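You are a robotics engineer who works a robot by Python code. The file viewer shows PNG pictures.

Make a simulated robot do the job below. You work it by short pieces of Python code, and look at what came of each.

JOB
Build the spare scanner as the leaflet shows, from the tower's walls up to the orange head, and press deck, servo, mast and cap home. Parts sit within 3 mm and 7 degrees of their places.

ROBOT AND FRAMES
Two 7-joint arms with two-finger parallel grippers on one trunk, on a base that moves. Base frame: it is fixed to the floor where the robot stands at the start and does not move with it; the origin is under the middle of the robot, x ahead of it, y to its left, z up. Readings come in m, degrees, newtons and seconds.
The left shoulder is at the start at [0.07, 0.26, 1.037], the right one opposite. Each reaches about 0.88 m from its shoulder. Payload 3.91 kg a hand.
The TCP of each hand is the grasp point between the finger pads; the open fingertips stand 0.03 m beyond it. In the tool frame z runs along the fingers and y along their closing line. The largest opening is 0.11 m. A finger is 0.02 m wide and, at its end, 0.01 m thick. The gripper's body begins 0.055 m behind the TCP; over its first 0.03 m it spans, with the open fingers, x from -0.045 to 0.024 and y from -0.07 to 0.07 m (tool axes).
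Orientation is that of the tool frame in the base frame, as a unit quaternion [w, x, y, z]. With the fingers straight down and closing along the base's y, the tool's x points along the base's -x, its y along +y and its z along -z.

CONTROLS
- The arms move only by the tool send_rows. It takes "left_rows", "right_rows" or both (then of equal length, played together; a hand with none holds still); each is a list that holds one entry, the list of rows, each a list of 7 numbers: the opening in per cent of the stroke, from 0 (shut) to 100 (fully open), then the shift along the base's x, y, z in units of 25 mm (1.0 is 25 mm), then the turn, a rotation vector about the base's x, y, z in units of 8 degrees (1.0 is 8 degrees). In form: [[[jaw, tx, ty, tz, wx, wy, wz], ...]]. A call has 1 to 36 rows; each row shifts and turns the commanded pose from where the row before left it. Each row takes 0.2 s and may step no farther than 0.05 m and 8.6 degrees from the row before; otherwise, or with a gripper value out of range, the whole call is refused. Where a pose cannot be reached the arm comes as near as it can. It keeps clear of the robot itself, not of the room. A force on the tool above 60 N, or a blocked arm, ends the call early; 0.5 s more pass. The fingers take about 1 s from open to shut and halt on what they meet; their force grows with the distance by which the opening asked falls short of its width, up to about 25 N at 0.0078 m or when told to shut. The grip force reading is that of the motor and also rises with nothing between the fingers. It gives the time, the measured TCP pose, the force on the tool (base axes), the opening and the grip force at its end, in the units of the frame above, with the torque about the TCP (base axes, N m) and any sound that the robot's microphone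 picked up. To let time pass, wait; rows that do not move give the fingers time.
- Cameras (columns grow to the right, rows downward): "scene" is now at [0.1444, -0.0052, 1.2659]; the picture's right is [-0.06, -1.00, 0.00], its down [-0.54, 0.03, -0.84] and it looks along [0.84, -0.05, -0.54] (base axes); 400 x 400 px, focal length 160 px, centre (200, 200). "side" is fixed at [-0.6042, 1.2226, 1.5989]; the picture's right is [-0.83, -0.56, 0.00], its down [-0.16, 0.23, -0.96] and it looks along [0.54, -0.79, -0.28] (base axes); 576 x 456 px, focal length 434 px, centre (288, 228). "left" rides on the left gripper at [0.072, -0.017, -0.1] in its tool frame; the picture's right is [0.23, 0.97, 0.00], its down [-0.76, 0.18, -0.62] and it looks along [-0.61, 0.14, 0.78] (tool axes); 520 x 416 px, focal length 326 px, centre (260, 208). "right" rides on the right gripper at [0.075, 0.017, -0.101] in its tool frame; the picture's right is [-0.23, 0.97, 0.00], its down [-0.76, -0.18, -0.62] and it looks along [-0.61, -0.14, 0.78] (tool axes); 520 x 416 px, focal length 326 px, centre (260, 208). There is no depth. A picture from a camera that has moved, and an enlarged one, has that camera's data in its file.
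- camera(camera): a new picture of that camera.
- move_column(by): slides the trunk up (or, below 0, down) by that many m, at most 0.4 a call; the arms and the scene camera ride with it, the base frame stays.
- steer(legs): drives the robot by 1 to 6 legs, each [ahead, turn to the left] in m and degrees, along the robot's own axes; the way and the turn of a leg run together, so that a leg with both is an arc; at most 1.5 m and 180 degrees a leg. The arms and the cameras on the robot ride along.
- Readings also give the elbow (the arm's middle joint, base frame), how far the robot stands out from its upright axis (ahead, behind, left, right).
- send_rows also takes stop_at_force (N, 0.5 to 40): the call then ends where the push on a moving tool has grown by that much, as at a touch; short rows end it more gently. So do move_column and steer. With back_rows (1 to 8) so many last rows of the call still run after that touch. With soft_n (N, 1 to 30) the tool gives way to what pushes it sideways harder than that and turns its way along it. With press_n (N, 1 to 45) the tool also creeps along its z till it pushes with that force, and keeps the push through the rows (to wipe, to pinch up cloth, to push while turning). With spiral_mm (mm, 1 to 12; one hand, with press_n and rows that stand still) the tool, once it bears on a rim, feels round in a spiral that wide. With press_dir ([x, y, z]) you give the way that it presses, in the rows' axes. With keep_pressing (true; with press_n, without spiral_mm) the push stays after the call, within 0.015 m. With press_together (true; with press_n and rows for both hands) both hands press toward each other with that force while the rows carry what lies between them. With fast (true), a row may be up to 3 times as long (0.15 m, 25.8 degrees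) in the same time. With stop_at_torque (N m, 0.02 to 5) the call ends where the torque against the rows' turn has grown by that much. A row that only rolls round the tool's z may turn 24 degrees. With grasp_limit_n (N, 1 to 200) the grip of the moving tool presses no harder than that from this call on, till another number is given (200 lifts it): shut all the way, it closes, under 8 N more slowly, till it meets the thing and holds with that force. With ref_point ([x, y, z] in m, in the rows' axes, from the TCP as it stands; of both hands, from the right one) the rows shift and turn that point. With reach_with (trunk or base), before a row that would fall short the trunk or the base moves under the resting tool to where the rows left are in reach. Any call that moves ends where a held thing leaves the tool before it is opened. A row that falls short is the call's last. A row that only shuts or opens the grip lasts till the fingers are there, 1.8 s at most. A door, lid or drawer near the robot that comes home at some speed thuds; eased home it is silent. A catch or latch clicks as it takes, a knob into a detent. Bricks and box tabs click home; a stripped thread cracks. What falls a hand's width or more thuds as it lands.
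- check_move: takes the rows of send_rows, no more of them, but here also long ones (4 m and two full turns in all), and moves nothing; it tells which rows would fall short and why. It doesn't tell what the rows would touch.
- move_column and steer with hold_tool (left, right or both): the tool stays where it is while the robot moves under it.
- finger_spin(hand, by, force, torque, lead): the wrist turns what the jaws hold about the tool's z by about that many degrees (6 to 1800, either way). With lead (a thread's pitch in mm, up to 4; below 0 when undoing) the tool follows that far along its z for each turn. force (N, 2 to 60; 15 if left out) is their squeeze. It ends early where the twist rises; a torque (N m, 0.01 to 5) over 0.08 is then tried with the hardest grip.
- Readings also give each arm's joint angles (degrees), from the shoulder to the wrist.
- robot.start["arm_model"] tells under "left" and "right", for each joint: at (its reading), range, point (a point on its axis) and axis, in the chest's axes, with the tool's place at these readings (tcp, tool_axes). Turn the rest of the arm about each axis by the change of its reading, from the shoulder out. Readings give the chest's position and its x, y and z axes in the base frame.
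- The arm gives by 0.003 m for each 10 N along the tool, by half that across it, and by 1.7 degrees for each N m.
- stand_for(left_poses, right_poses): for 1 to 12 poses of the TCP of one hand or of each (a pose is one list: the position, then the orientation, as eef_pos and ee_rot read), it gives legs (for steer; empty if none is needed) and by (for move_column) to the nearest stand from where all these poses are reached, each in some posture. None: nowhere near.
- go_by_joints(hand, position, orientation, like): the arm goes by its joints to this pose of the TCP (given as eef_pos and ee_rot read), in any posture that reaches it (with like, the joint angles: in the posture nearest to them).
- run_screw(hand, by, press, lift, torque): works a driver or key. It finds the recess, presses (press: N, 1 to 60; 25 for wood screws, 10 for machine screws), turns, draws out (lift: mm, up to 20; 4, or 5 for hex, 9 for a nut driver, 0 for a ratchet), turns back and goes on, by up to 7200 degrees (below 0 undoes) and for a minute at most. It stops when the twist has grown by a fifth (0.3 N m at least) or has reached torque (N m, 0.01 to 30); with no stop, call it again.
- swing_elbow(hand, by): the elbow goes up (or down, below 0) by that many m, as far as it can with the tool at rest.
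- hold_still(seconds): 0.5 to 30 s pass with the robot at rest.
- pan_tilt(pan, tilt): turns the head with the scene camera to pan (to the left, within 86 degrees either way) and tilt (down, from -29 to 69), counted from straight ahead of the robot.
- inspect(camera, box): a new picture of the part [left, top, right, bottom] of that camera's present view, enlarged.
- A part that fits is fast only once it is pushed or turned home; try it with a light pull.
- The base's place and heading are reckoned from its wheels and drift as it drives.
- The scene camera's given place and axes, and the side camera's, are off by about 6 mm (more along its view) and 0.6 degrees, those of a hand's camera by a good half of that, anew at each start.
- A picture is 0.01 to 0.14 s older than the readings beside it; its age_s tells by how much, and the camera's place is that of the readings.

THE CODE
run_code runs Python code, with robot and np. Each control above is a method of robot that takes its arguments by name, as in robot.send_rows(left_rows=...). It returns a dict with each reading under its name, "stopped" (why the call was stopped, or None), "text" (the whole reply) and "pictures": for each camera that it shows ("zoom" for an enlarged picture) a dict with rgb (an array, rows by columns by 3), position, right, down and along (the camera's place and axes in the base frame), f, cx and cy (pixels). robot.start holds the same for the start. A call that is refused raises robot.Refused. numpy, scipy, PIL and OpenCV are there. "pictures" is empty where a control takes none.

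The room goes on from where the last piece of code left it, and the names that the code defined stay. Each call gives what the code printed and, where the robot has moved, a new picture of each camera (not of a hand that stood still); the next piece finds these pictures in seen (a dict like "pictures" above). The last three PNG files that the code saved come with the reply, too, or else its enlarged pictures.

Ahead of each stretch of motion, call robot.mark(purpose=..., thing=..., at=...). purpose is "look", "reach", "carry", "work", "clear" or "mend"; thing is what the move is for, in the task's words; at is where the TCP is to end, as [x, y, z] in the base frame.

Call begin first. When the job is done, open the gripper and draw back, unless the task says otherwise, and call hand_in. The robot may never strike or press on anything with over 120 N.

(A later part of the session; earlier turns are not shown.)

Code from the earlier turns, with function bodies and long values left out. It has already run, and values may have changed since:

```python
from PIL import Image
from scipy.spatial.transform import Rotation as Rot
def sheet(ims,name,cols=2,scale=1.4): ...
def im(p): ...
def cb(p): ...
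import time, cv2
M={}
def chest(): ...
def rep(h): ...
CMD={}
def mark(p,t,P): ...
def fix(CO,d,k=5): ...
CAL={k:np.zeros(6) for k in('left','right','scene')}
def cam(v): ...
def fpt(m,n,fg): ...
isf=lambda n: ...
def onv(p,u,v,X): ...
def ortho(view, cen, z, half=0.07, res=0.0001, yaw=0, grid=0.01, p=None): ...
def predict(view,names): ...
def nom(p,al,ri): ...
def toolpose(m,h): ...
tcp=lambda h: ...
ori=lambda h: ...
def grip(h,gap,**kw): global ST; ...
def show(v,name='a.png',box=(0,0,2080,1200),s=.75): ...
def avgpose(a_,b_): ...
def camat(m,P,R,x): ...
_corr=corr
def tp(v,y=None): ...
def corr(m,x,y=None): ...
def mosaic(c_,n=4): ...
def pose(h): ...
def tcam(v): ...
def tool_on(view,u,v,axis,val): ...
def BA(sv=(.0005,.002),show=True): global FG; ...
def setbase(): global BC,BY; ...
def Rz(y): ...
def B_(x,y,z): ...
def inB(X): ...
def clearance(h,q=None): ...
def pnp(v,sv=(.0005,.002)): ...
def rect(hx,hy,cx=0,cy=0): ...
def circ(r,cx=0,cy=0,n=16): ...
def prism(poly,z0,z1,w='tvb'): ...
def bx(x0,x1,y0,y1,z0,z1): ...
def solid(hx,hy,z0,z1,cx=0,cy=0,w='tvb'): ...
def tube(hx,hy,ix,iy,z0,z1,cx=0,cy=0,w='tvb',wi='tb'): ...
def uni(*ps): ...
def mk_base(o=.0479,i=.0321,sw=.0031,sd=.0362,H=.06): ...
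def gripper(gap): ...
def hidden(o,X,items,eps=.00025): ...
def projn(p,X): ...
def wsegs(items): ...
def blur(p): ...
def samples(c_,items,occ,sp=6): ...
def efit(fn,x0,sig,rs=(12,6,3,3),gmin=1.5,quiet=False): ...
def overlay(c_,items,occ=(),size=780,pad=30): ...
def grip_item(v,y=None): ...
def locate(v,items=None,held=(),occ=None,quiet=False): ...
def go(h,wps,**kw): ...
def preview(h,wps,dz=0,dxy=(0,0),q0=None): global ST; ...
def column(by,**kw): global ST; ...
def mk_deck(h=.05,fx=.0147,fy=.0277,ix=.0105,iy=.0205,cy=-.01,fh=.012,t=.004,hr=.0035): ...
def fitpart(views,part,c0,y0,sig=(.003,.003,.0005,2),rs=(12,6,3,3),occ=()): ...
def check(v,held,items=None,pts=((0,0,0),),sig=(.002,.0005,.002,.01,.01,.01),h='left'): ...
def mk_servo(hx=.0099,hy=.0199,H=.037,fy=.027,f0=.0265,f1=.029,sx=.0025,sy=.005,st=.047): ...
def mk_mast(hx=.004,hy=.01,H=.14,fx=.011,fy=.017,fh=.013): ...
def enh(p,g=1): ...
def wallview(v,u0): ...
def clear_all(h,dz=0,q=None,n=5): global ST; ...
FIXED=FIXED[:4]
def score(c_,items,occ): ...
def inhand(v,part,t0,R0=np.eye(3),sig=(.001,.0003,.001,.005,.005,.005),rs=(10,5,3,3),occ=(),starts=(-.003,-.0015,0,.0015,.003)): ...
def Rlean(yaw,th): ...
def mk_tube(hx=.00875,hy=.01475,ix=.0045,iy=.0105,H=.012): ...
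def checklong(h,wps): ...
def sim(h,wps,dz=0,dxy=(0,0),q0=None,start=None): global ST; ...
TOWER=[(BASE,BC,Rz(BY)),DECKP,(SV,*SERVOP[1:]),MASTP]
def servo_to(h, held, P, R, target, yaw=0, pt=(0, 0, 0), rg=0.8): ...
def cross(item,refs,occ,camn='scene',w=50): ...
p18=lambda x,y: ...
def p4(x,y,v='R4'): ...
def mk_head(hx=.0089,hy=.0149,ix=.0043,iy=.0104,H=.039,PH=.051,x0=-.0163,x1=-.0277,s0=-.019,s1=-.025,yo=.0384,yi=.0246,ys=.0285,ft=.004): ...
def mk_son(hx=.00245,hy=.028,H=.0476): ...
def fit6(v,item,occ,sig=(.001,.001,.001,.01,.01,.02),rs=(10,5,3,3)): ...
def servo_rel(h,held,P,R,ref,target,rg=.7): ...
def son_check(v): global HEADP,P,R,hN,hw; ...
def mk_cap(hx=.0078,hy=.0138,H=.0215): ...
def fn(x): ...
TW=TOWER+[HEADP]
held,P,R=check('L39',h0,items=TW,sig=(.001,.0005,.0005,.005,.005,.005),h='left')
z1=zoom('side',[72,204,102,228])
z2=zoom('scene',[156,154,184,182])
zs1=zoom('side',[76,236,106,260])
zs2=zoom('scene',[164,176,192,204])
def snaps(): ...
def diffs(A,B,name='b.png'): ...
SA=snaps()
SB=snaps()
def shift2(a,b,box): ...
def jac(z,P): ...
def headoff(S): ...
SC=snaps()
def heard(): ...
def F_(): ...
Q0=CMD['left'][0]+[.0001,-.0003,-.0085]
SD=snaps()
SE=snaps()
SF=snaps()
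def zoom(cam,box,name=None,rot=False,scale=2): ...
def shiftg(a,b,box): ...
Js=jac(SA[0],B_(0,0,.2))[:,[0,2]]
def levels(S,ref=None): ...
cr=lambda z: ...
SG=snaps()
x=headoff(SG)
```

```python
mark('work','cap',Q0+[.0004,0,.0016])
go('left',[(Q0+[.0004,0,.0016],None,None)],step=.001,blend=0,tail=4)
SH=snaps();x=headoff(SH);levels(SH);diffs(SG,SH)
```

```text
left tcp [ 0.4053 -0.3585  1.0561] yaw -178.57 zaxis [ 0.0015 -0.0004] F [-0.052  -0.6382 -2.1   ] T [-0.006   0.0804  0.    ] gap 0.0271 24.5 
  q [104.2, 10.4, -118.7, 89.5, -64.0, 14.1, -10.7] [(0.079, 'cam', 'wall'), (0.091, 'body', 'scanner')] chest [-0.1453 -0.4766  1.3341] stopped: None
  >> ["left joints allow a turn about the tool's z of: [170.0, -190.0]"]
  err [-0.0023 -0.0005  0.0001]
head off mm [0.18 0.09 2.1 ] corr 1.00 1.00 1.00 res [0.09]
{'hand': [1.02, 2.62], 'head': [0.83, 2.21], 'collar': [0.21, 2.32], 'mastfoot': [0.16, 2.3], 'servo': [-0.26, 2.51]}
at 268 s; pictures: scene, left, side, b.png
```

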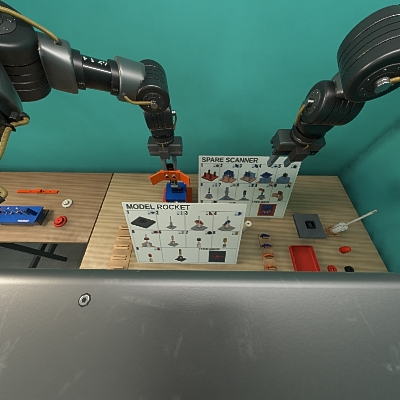

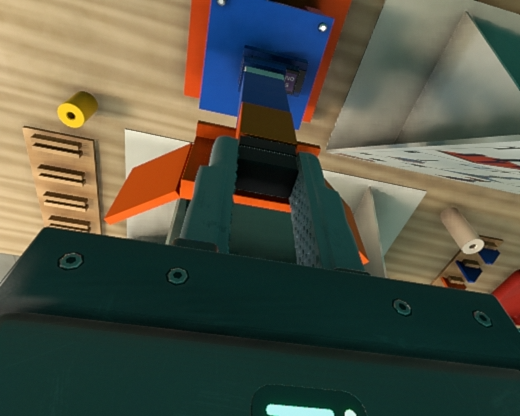

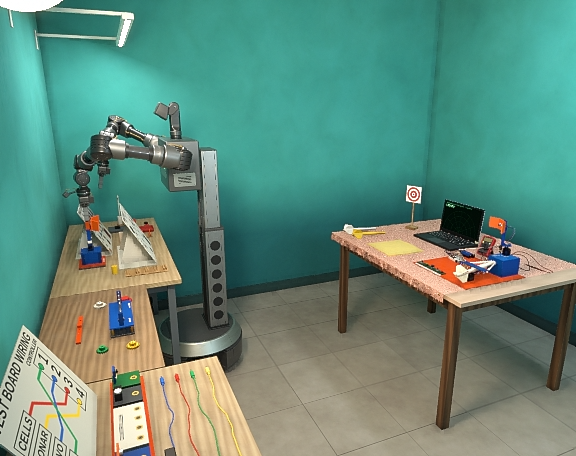

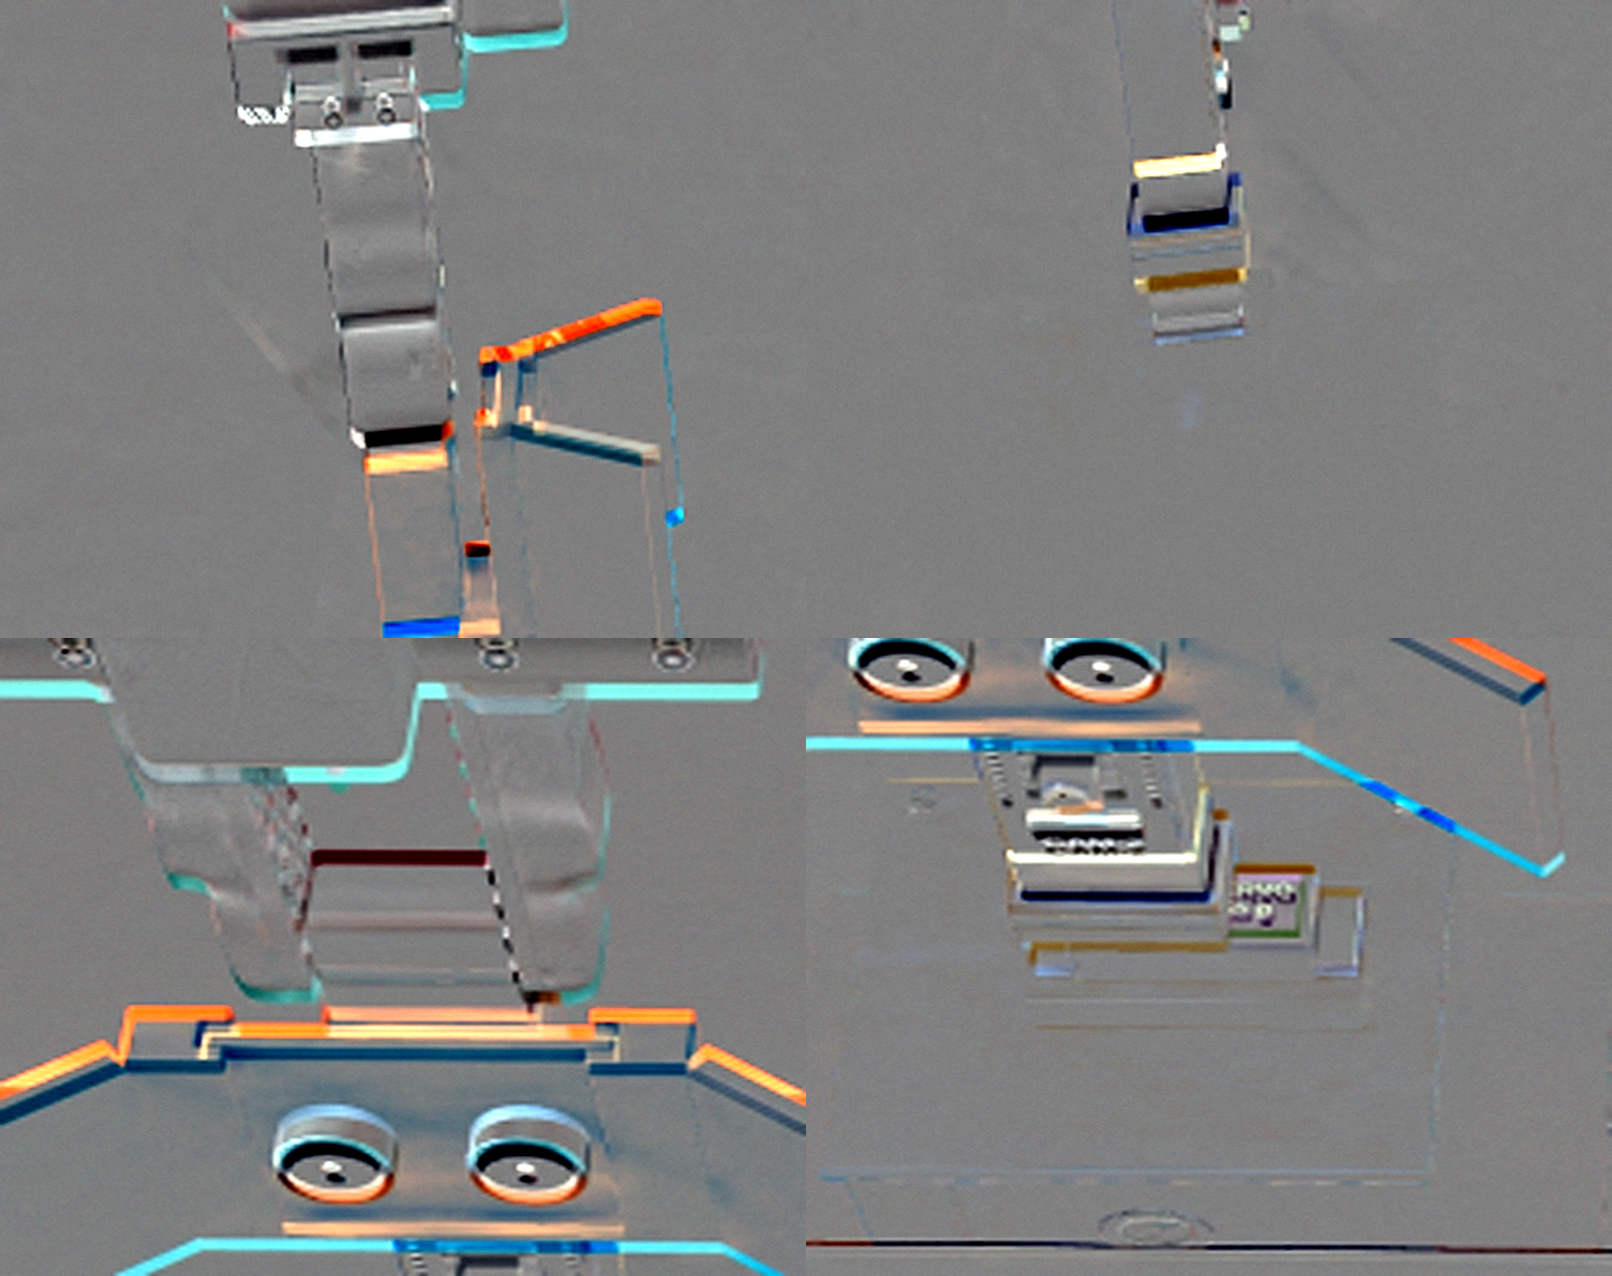

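```python
levels([z1,zs1,z2,zs2])
for k in (1,2,3): print(k,inB(TOWER[k][1]),[(np.round(a,4).tolist(),np.round(b,4).tolist()) for a,b in TOWER[k][0]['b']])
print(CAL.keys())
ST=robot.hold_still(seconds=.5);rep('left')
SI=snaps();levels(SI);sheet([im(z) for z in SI],'a.png',cols=2,scale=1.)
```

```text
{'hand': [0.11, -1.04], 'head': [-0.06, -0.65], 'collar': [-0.0, -0.0], 'mastfoot': [0.01, -0.0], 'servo': [-0.02, 0.0]}
1 [0.     0.     0.0648] [([-0.0498, -0.0498, -0.0043], [0.0498, 0.0498, 0.0]), ([0.0105, -0.0377, 0.0], [0.0148, 0.0178, 0.011]), ([-0.0148, -0.0377, 0.0], [-0.0105, 0.0178, 0.011]), ([-0.0148, 0.0104, 0.0], [0.0148, 0.0178, 0.011]), ([-0.0148, -0.0377, 0.0], [0.0148, -0.0303, 0.011])]
2 [-0.     -0.0098  0.0501] [([-0.0098, -0.0198, 0.0], [0.0098, 0.0198, 0.0369]), ([-0.0098, -0.0266, 0.026], [0.0098, 0.0266, 0.029]), ([-0.0024, 0.0051, 0.0389], [0.0024, 0.0149, 0.047])]
3 [0.     0.0003 0.0903] [([-0.0039, -0.0097, 0.0133], [0.0039, 0.0097, 0.1394]), ([-0.0119, -0.0169, 0.0], [0.0119, 0.0169, 0.0133])]
dict_keys(['left', 'right', 'scene'])
left tcp [ 0.4053 -0.3585  1.0561] yaw -178.57 zaxis [ 0.0015 -0.0004] F [-0.3046 -0.0849 -0.7   ] T [-0.0337  0.0858  0.01  ] gap 0.0271 25.4 
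  q [104.2, 10.4, -118.7, 89.5, -64.0, 14.1, -10.7] [(0.08, 'cam', 'wall'), (0.091, 'body', 'scanner')] chest [-0.1454 -0.4766  1.3341] stopped: None
{'hand': [1.0, 2.59], 'head': [0.82, 2.18], 'collar': [0.19, 2.28], 'mastfoot': [0.15, 2.27], 'servo': [-0.26, 2.41]}
at 268 s; pictures: scene, side, a.png
```

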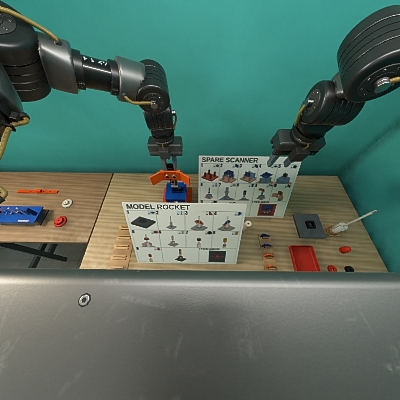

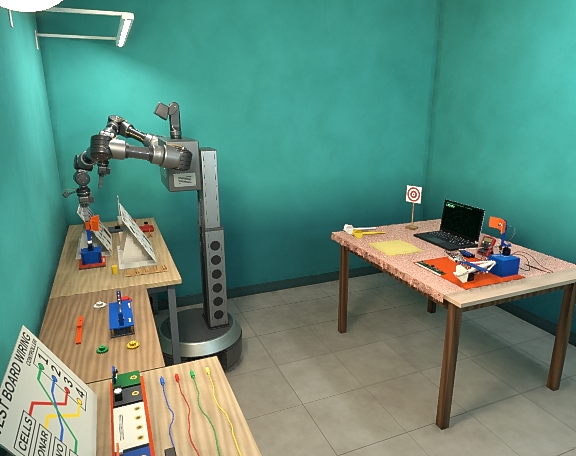

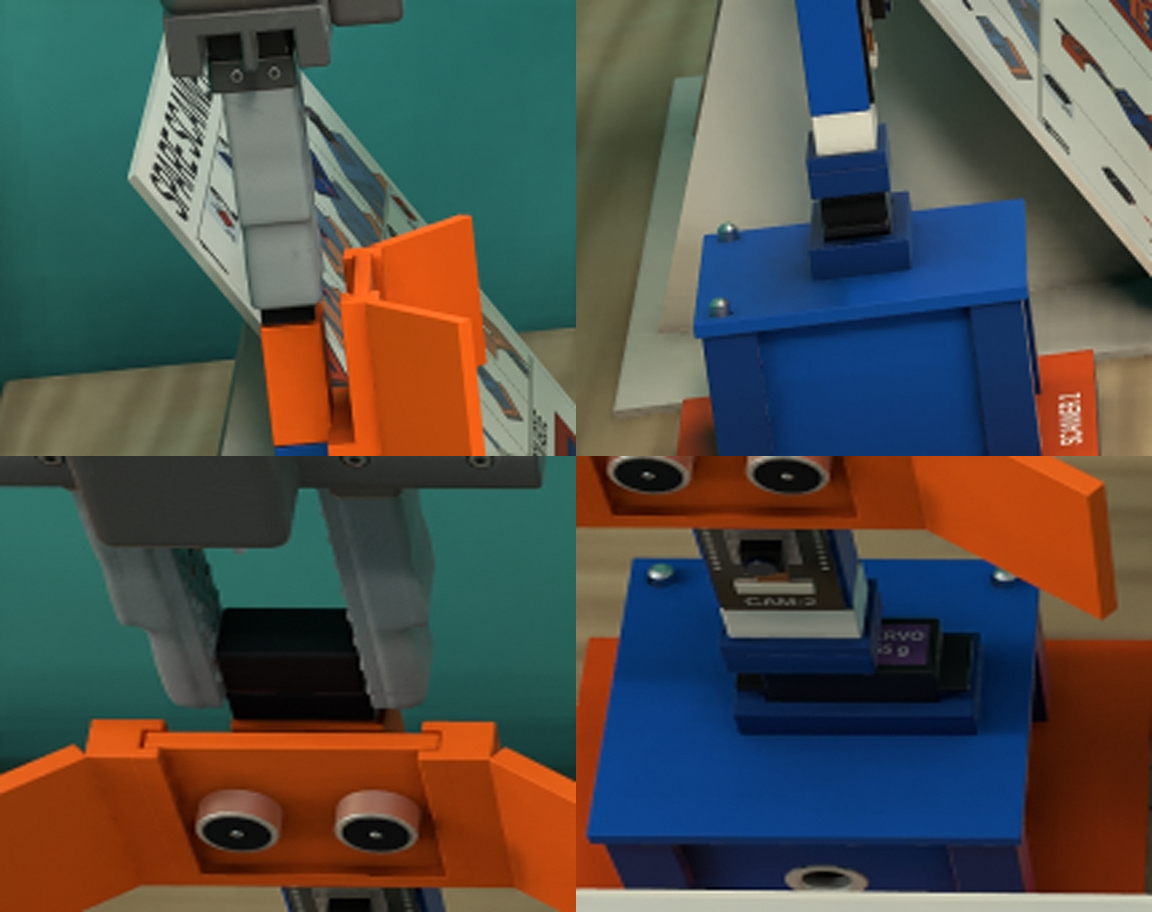

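```python
Q1=CMD['left'][0].copy()
mark('mend','servo',Q1+[0,0,.029])
go('left',[(Q1+[0,0,.029],None,None)],step=.004,blend=0,tail=4,stop_at_force=6)
SJ=snaps()
zA=zoom('side',[80,238,100,254]);zB=zoom('scene',[168,180,188,200])
sheet([im(SJ[1]),im(SJ[3]),im(zA),im(zB)],'a.png',cols=2,scale=1.5)
M['L40']=mosaic('left');im(M['L40']).crop((860,60,1360,620)).resize((1000,1120),Image.LANCZOS).save('b.png')
```

```text
left tcp [ 0.4054 -0.3571  1.0843] yaw -178.59 zaxis [ 0.0057 -0.0013] F [-0.1349 -0.6941 -1.3   ] T [ 0.0029 -0.0222  0.01  ] gap 0.0271 24.6 
  q [107.0, 10.9, -117.3, 90.5, -65.8, 16.2, -10.4] [(0.08, 'cam', 'wall'), (0.114, 'body', 'scanner')] chest [-0.1453 -0.4766  1.3341] stopped: None
  >> ["left joints allow a turn about the tool's z of: [170.0, -190.0]"]
  err [-0.0022  0.0009 -0.0006]
at 271 s; pictures: scene, left, side, a.png, b.png
```

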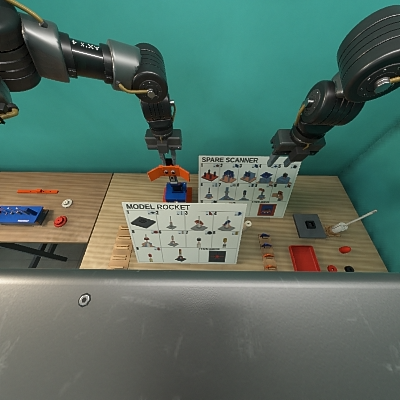

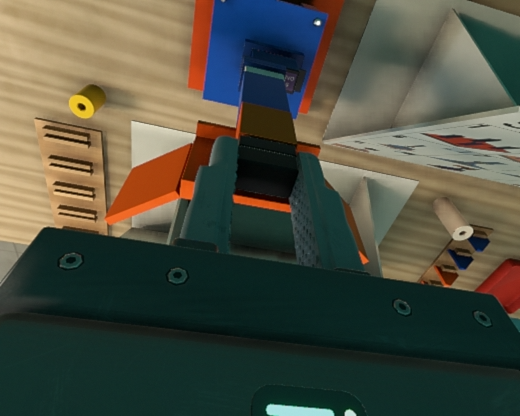

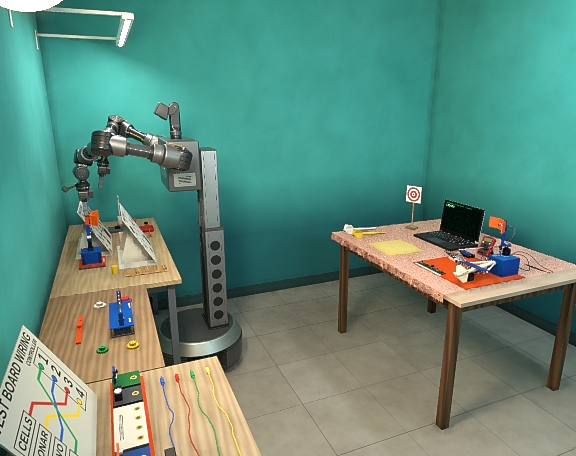

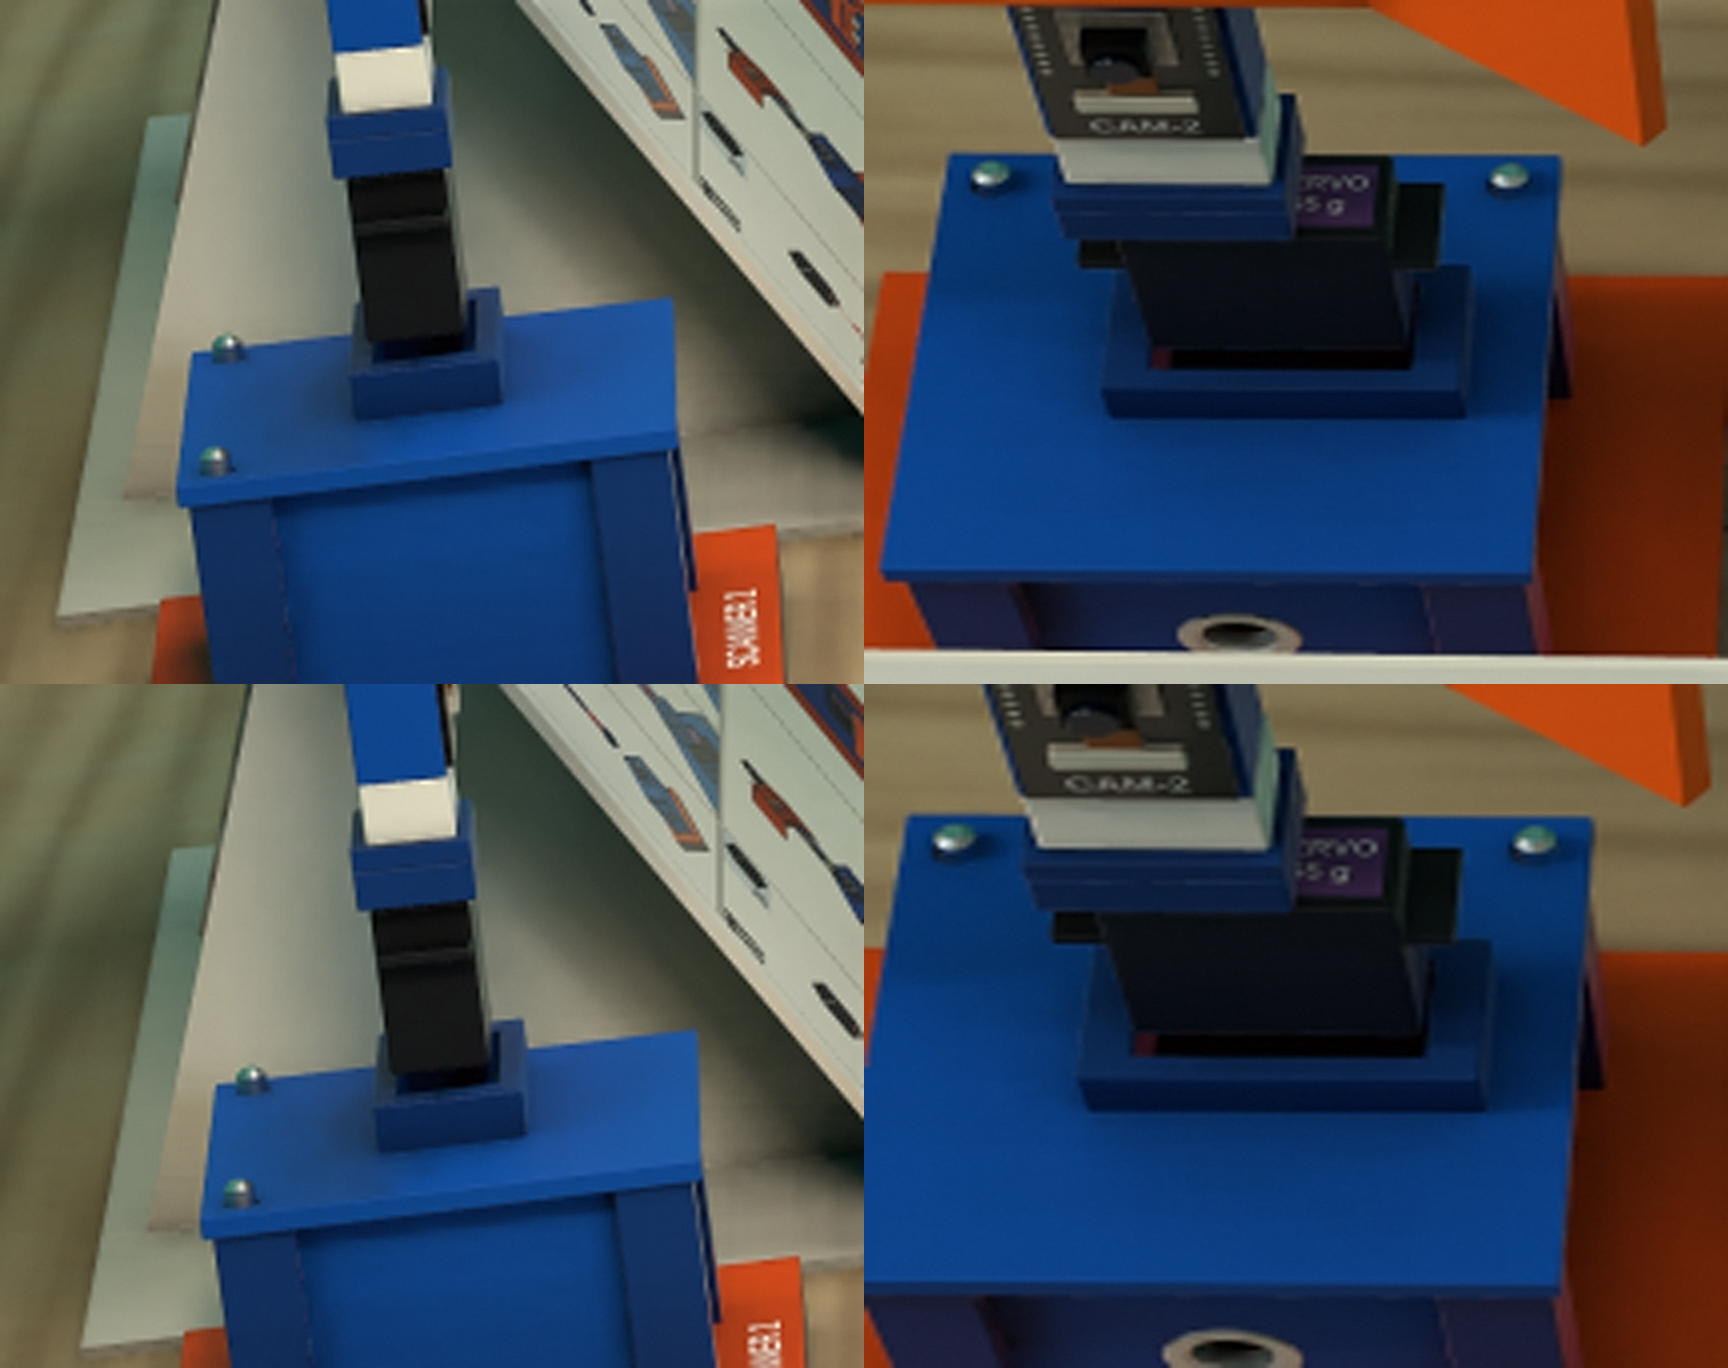

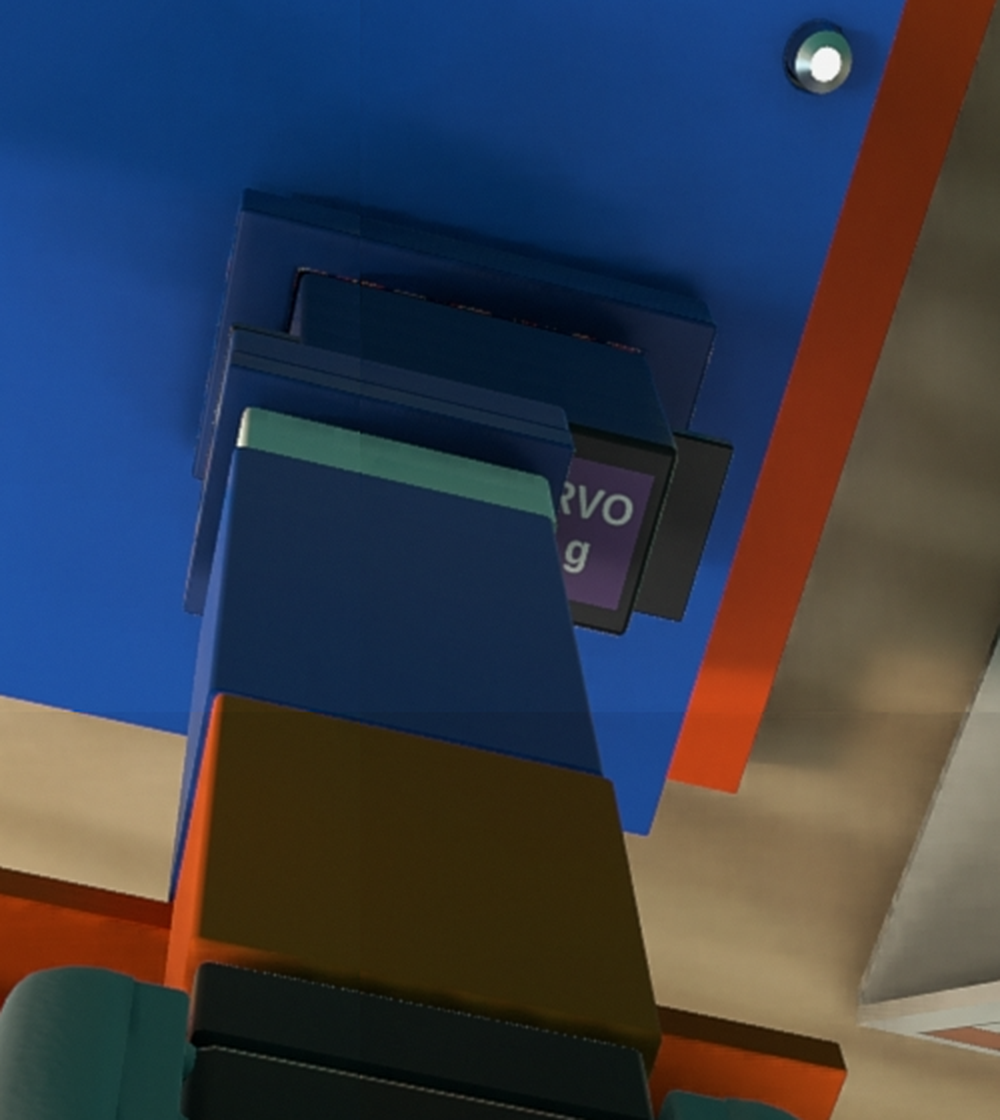

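```python
piv=TOWER[2][1]
def stack(x):
    dR=Rot.from_rotvec(x[3:6]).as_matrix();return [(p,piv+x[:3]+dR@(P_-piv),dR@R_) for p,P_,R_ in TW[2:]]
def servofit(v,zA,zB,dz):
    x0=np.array([0,0,dz,0,0,0.])
    P,R,sc_=locate(v,items=TW[:2],held=[held],occ=list(FIXED)+stack(x0));cl=sc_[0]
    cams=[]
    for z in (cb(zA),_corr(cb(zB),CAL['scene'])):
        o=piv-z['position'];o/=np.linalg.norm(o);e1=np.cross([0,0,1],o);e1/=np.linalg.norm(e1);e2=np.cross(o,e1)
        mv=lambda its,t:[(p,P_+t,R_) for p,P_,R_ in its]
        best=max(((score(z,mv([TW[1]],a*e1+b*e2),mv(stack(x0),a*e1+b*e2)),a,b) for a in np.arange(-.03,.031,.002) for b in np.arange(-.03,.031,.002))) if (len(cams),) not in OFFS else (0,*OFFS[(len(cams),)])
        t=efit(lambda y:[(z,mv([TW[1]],y[0]*e1+y[1]*e2),mv(stack(x0),y[0]*e1+y[1]*e2))],best[1:],[.003,.003],rs=(8,5,4,4),gmin=.8)
        OFFS[(len(cams),)]=t;cams.append((z,t[0]*e1+t[1]*e2))
    fn=lambda x:[(cl,stack(x)[:2],stack(x)[2:]+[TW[1]])]+[(z,mv(stack(x)[:2],t),mv(stack(x)[2:]+[TW[1]],t)) for z,t in cams]
    x=efit(fn,x0,[.002,.002,.003,.005,.005,.02],rs=(8,5,4,3),gmin=.8)
    print('servo bottom off mm',x[:3]*1e3,'rot',np.degrees(x[3:]))
    sheet([overlay(c_,it+oc[-1:],oc[:-1],size=640) for c_,it,oc in fn(x)],'a.png',cols=3,scale=1)
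    return x
OFFS={}
xs=servofit('L40',SJ[1],SJ[3],.031)
```

```text
n [502] med res 0.44 x [ 0.00024 -0.00017 -0.00081  0.00243  0.00084 -0.00073] sd [0.00031 0.00023 0.00023 0.00096 0.00135 0.00098]
tcp [ 0.4056 -0.3573  1.0835] inB [-0.0007 -0.0005  0.2884] yaw-BY -179.93 z [0.0049 0.0011] P-cmd [-1.9656  0.6975 -1.4342]
n [307] med res 0.47 x [-0.00529 -0.02085] sd [0.00008 0.00006]
n [404] med res 0.67 x [0. 0.] sd [0.00008 0.00006]
n [219, 80, 132] med res 0.45 x [ 0.00115 -0.00047  0.03062  0.00062 -0.00469  0.00055] sd [0.0001  0.00009 0.00012 0.0016  0.00188 0.00301]
servo bottom off mm [ 1.1542 -0.468  30.6244] rot [ 0.0357 -0.2687  0.0317]
at 271 s; pictures: a.png
```

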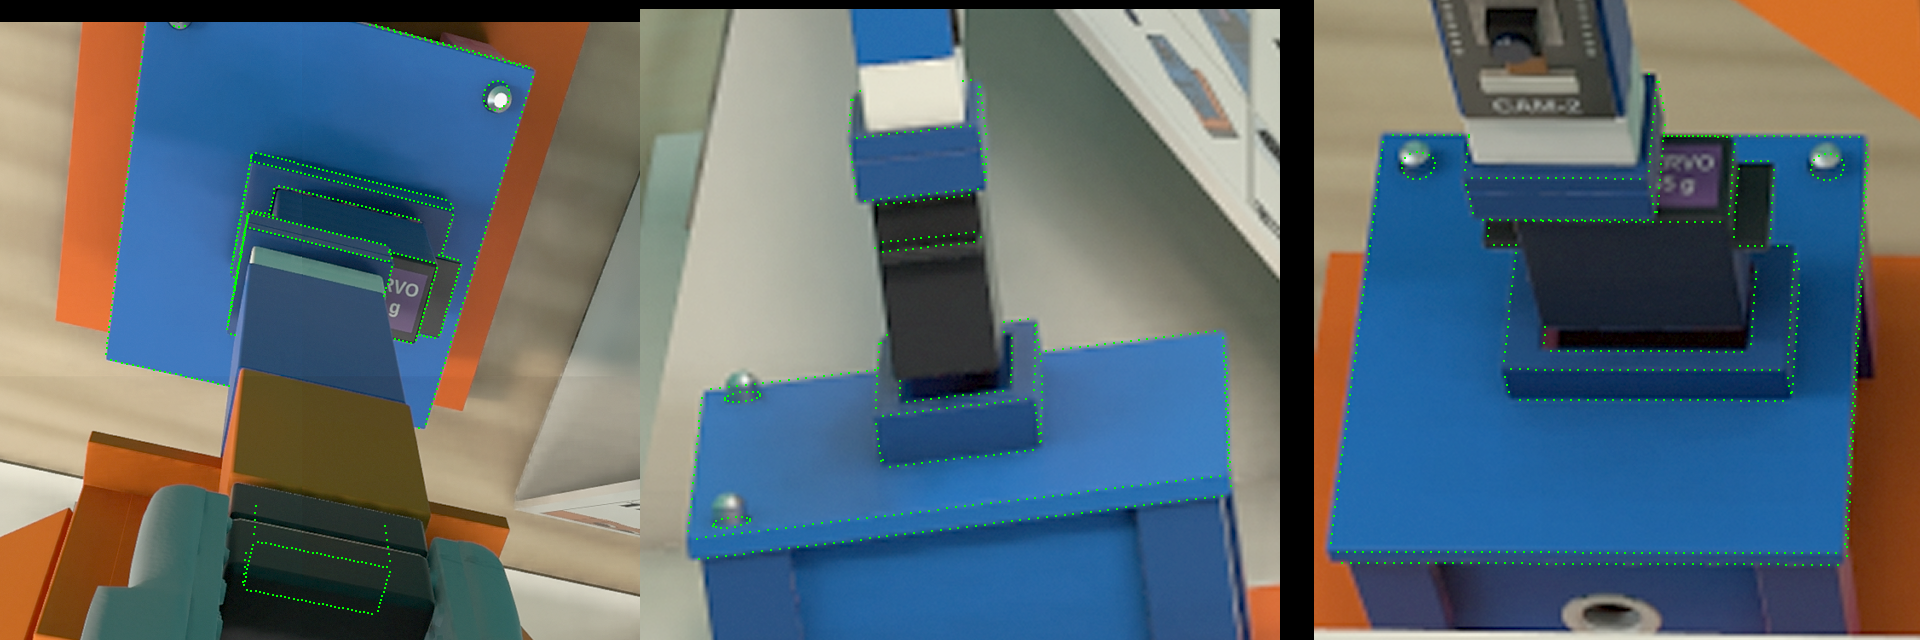

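```python
mark('mend','servo',Q0)
dR=Rot.from_rotvec(np.radians([.06,.25,0])).as_matrix()
go('left',[(CMD['left'][0]+[0,.0002,-.0025],dR@CMD['left'][1],None)],step=.002,blend=0,tail=2)
SK=snaps();M['L41']=mosaic('left');xs=servofit('L41',SK[1],SK[3],.0283)
```

```text
left tcp [ 0.4059 -0.356   1.0826] yaw -179.19 zaxis [-0.0049  0.0002] F [-0.6652 -0.0868 -1.4   ] T [-0.0139  0.0027 -0.03  ] gap 0.0271 25.0 
  q [106.7, 10.8, -117.5, 89.8, -65.8, 16.8, -11.5] [(0.077, 'cam', 'wall'), (0.11, 'body', 'scanner')] chest [-0.1441 -0.479   1.3339] stopped: None
  >> ["left joints allow a turn about the tool's z of: [170.0, -190.0]"]
  err [-0.0017  0.0018  0.0002]
n [484] med res 0.61 x [ 0.00087 -0.0004  -0.00094  0.00154  0.00074 -0.00013] sd [0.0003  0.00024 0.00024 0.00096 0.00134 0.001  ]
tcp [ 0.4068 -0.3564  1.0817] inB [0.0005 0.0003 0.2866] yaw-BY -180.50 z [-0.0056  0.0017] P-cmd [-0.8118  1.355  -0.7602]
n [308] med res 0.46 x [-0.0053  -0.02085] sd [0.00008 0.00006]
n [400] med res 0.67 x [0. 0.] sd [0.00008 0.00006]
n [227, 64, 129] med res 0.44 x [ 0.0001   0.00043  0.02819  0.00058  0.00134 -0.00821] sd [0.00009 0.00008 0.00012 0.00157 0.00157 0.00312]
servo bottom off mm [ 0.0977  0.4283 28.1859] rot [ 0.0335  0.0766 -0.4703]
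at 272 s; pictures: scene, side, a.png
```

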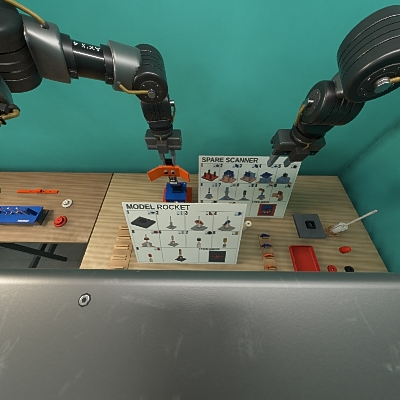

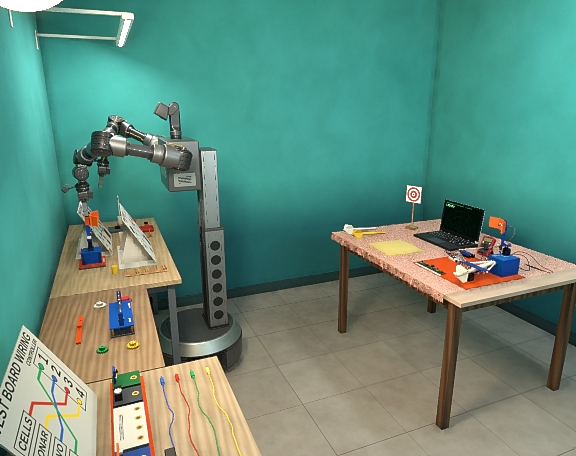

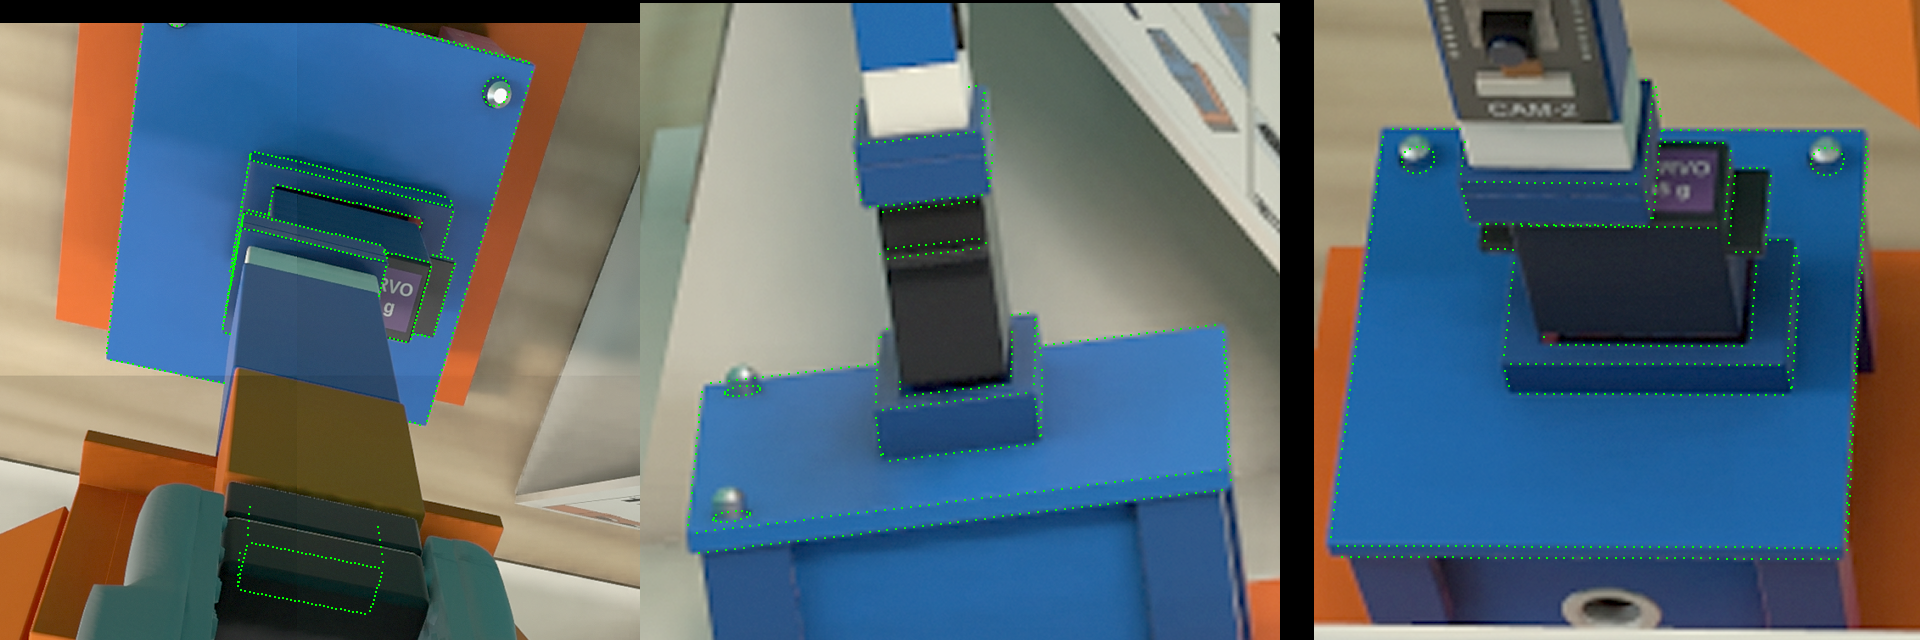

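```python
Q2=CMD['left'][0].copy();R2=Rz(.25)@CMD['left'][1]
go('left',[(Q2+[0,-.0003,-.0015],R2,None),(Q2+[0,-.0003,-.0255],None,None)],step=.003,blend=0,tail=3,stop_at_force=4)
SL=snaps();x=headoff(SL);levels(SL);sheet([im(z) for z in SL],'a.png',cols=2,scale=1.2)
```

```text
left tcp [ 0.4049 -0.3582  1.0564] yaw -178.62 zaxis [-0.0051  0.0024] F [-0.5013  0.3856 -1.5   ] T [-0.0195  0.011   0.    ] gap 0.0271 24.8 
  q [104.0, 10.3, -118.2, 89.0, -64.7, 14.4, -11.2] [(0.077, 'cam', 'wall'), (0.089, 'body', 'scanner')] chest [-0.1442 -0.4789  1.3339] stopped: None
  >> ["left joints allow a turn about the tool's z of: [170.0, -190.0]"]
  err [-0.0027 -0.0001 -0.0006]
head off mm [ 0.21 -0.35  2.84] corr 1.00 1.00 1.00 res [0.04]
{'hand': [1.72, 3.51], 'head': [0.94, 2.98], 'collar': [-0.2, 3.13], 'mastfoot': [-0.4, 3.09], 'servo': [-0.8, 3.34]}
at 275 s; pictures: scene, left, side, a.png
```

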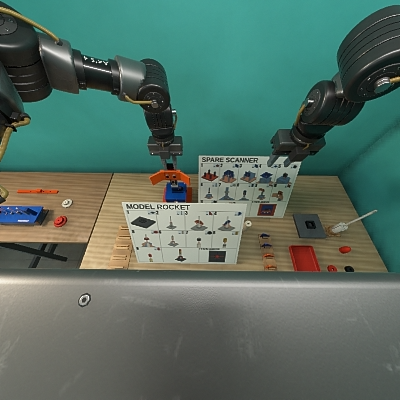

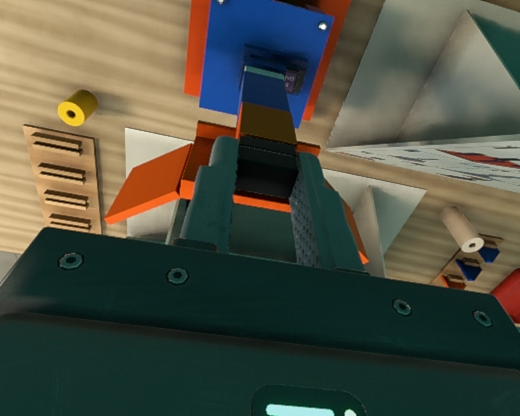

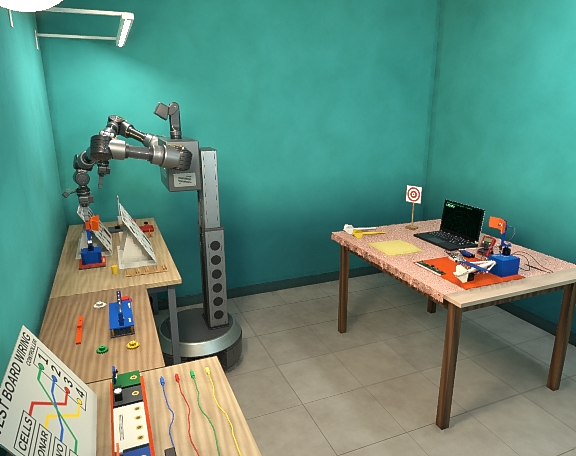

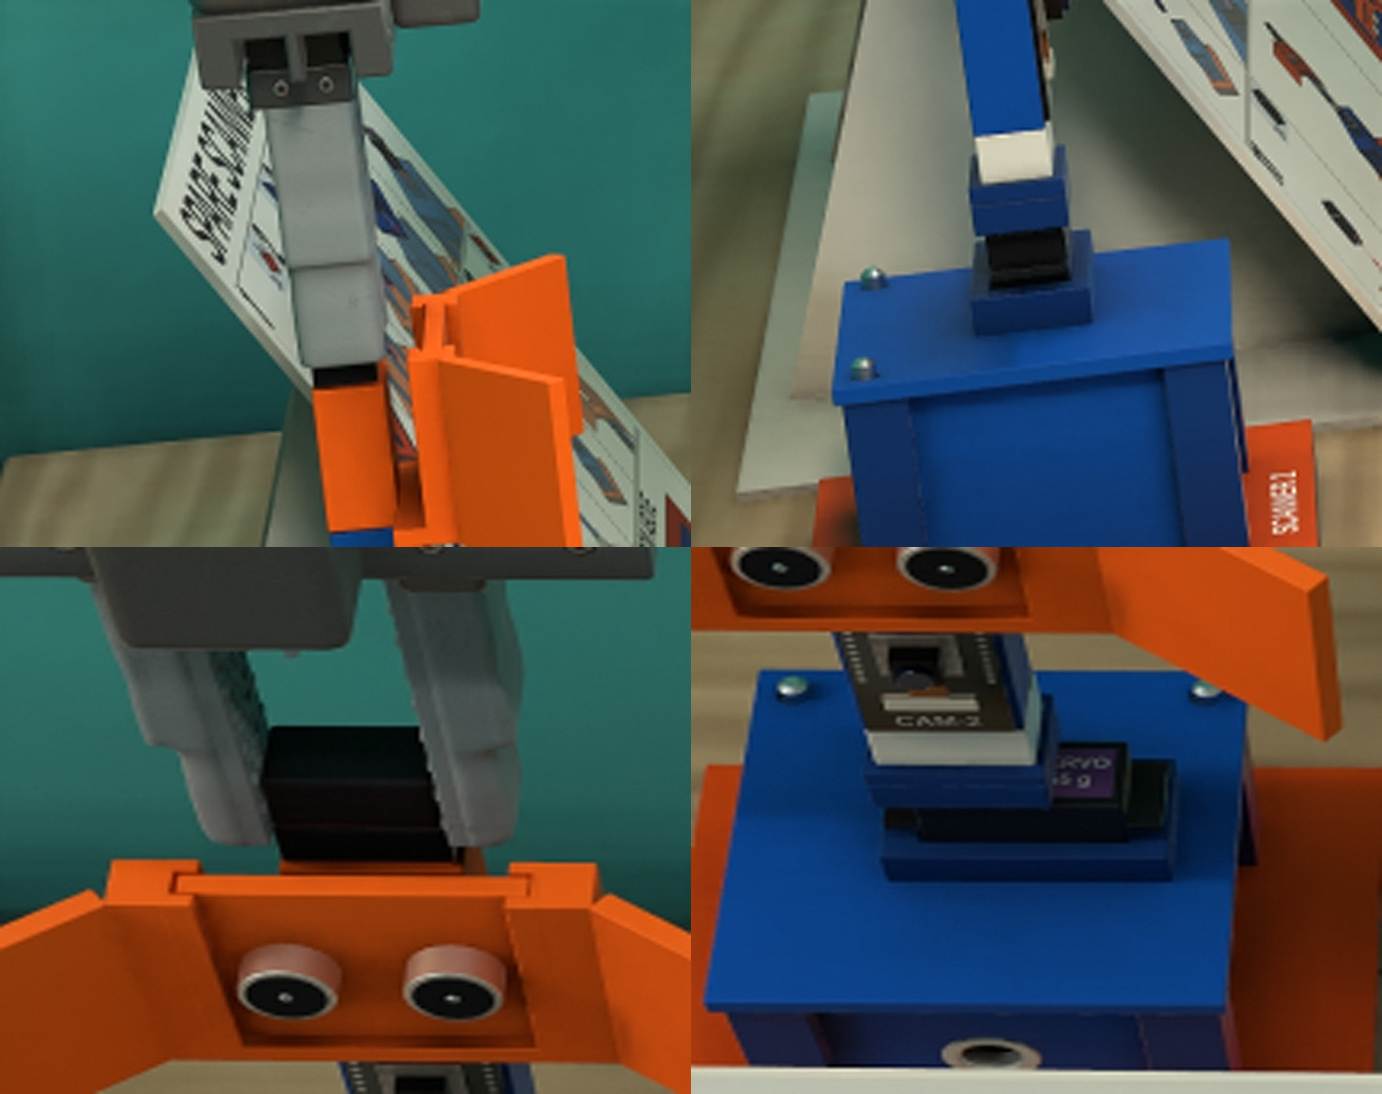

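```python
R3=Rot.from_rotvec(np.radians([-.04,-.15,0])).as_matrix()@CMD['left'][1]
Q3=CMD['left'][0]+[0,.0002,-.003]
go('left',[(Q3,R3,None),(Q3+[.0002,0,-.005],None,None)],step=.0012,blend=0,tail=6)
SM=snaps();x=headoff(SM);levels(SM);sheet([im(z) for z in SM],'a.png',cols=2,scale=1.2)
```

```text
left tcp [ 0.4046 -0.3568  1.0537] yaw -178.60 zaxis [-0.0039  0.0002] F [-0.9737  0.5494  6.9   ] T [ 0.0499 -0.0025  0.    ] gap 0.0271 25.1 
  q [103.5, 10.3, -118.4, 88.7, -64.4, 14.0, -11.4] [(0.079, 'cam', 'wall'), (0.089, 'body', 'scanner')] chest [-0.1464 -0.4771  1.3353] stopped: None
  >> ["left joints allow a turn about the tool's z of: [170.0, -190.0]", 'heard: snap']
  err [-0.0032  0.0011  0.0047]
head off mm [ 0.11 -0.05 -0.9 ] corr 1.00 1.00 1.00 res [0.03]
{'hand': [1.56, -0.78], 'head': [0.48, -0.42], 'collar': [0.03, -0.88], 'mastfoot': [-0.14, -0.91], 'servo': [-0.47, -0.61]}
at 278 s; pictures: scene, left, side, a.png
```

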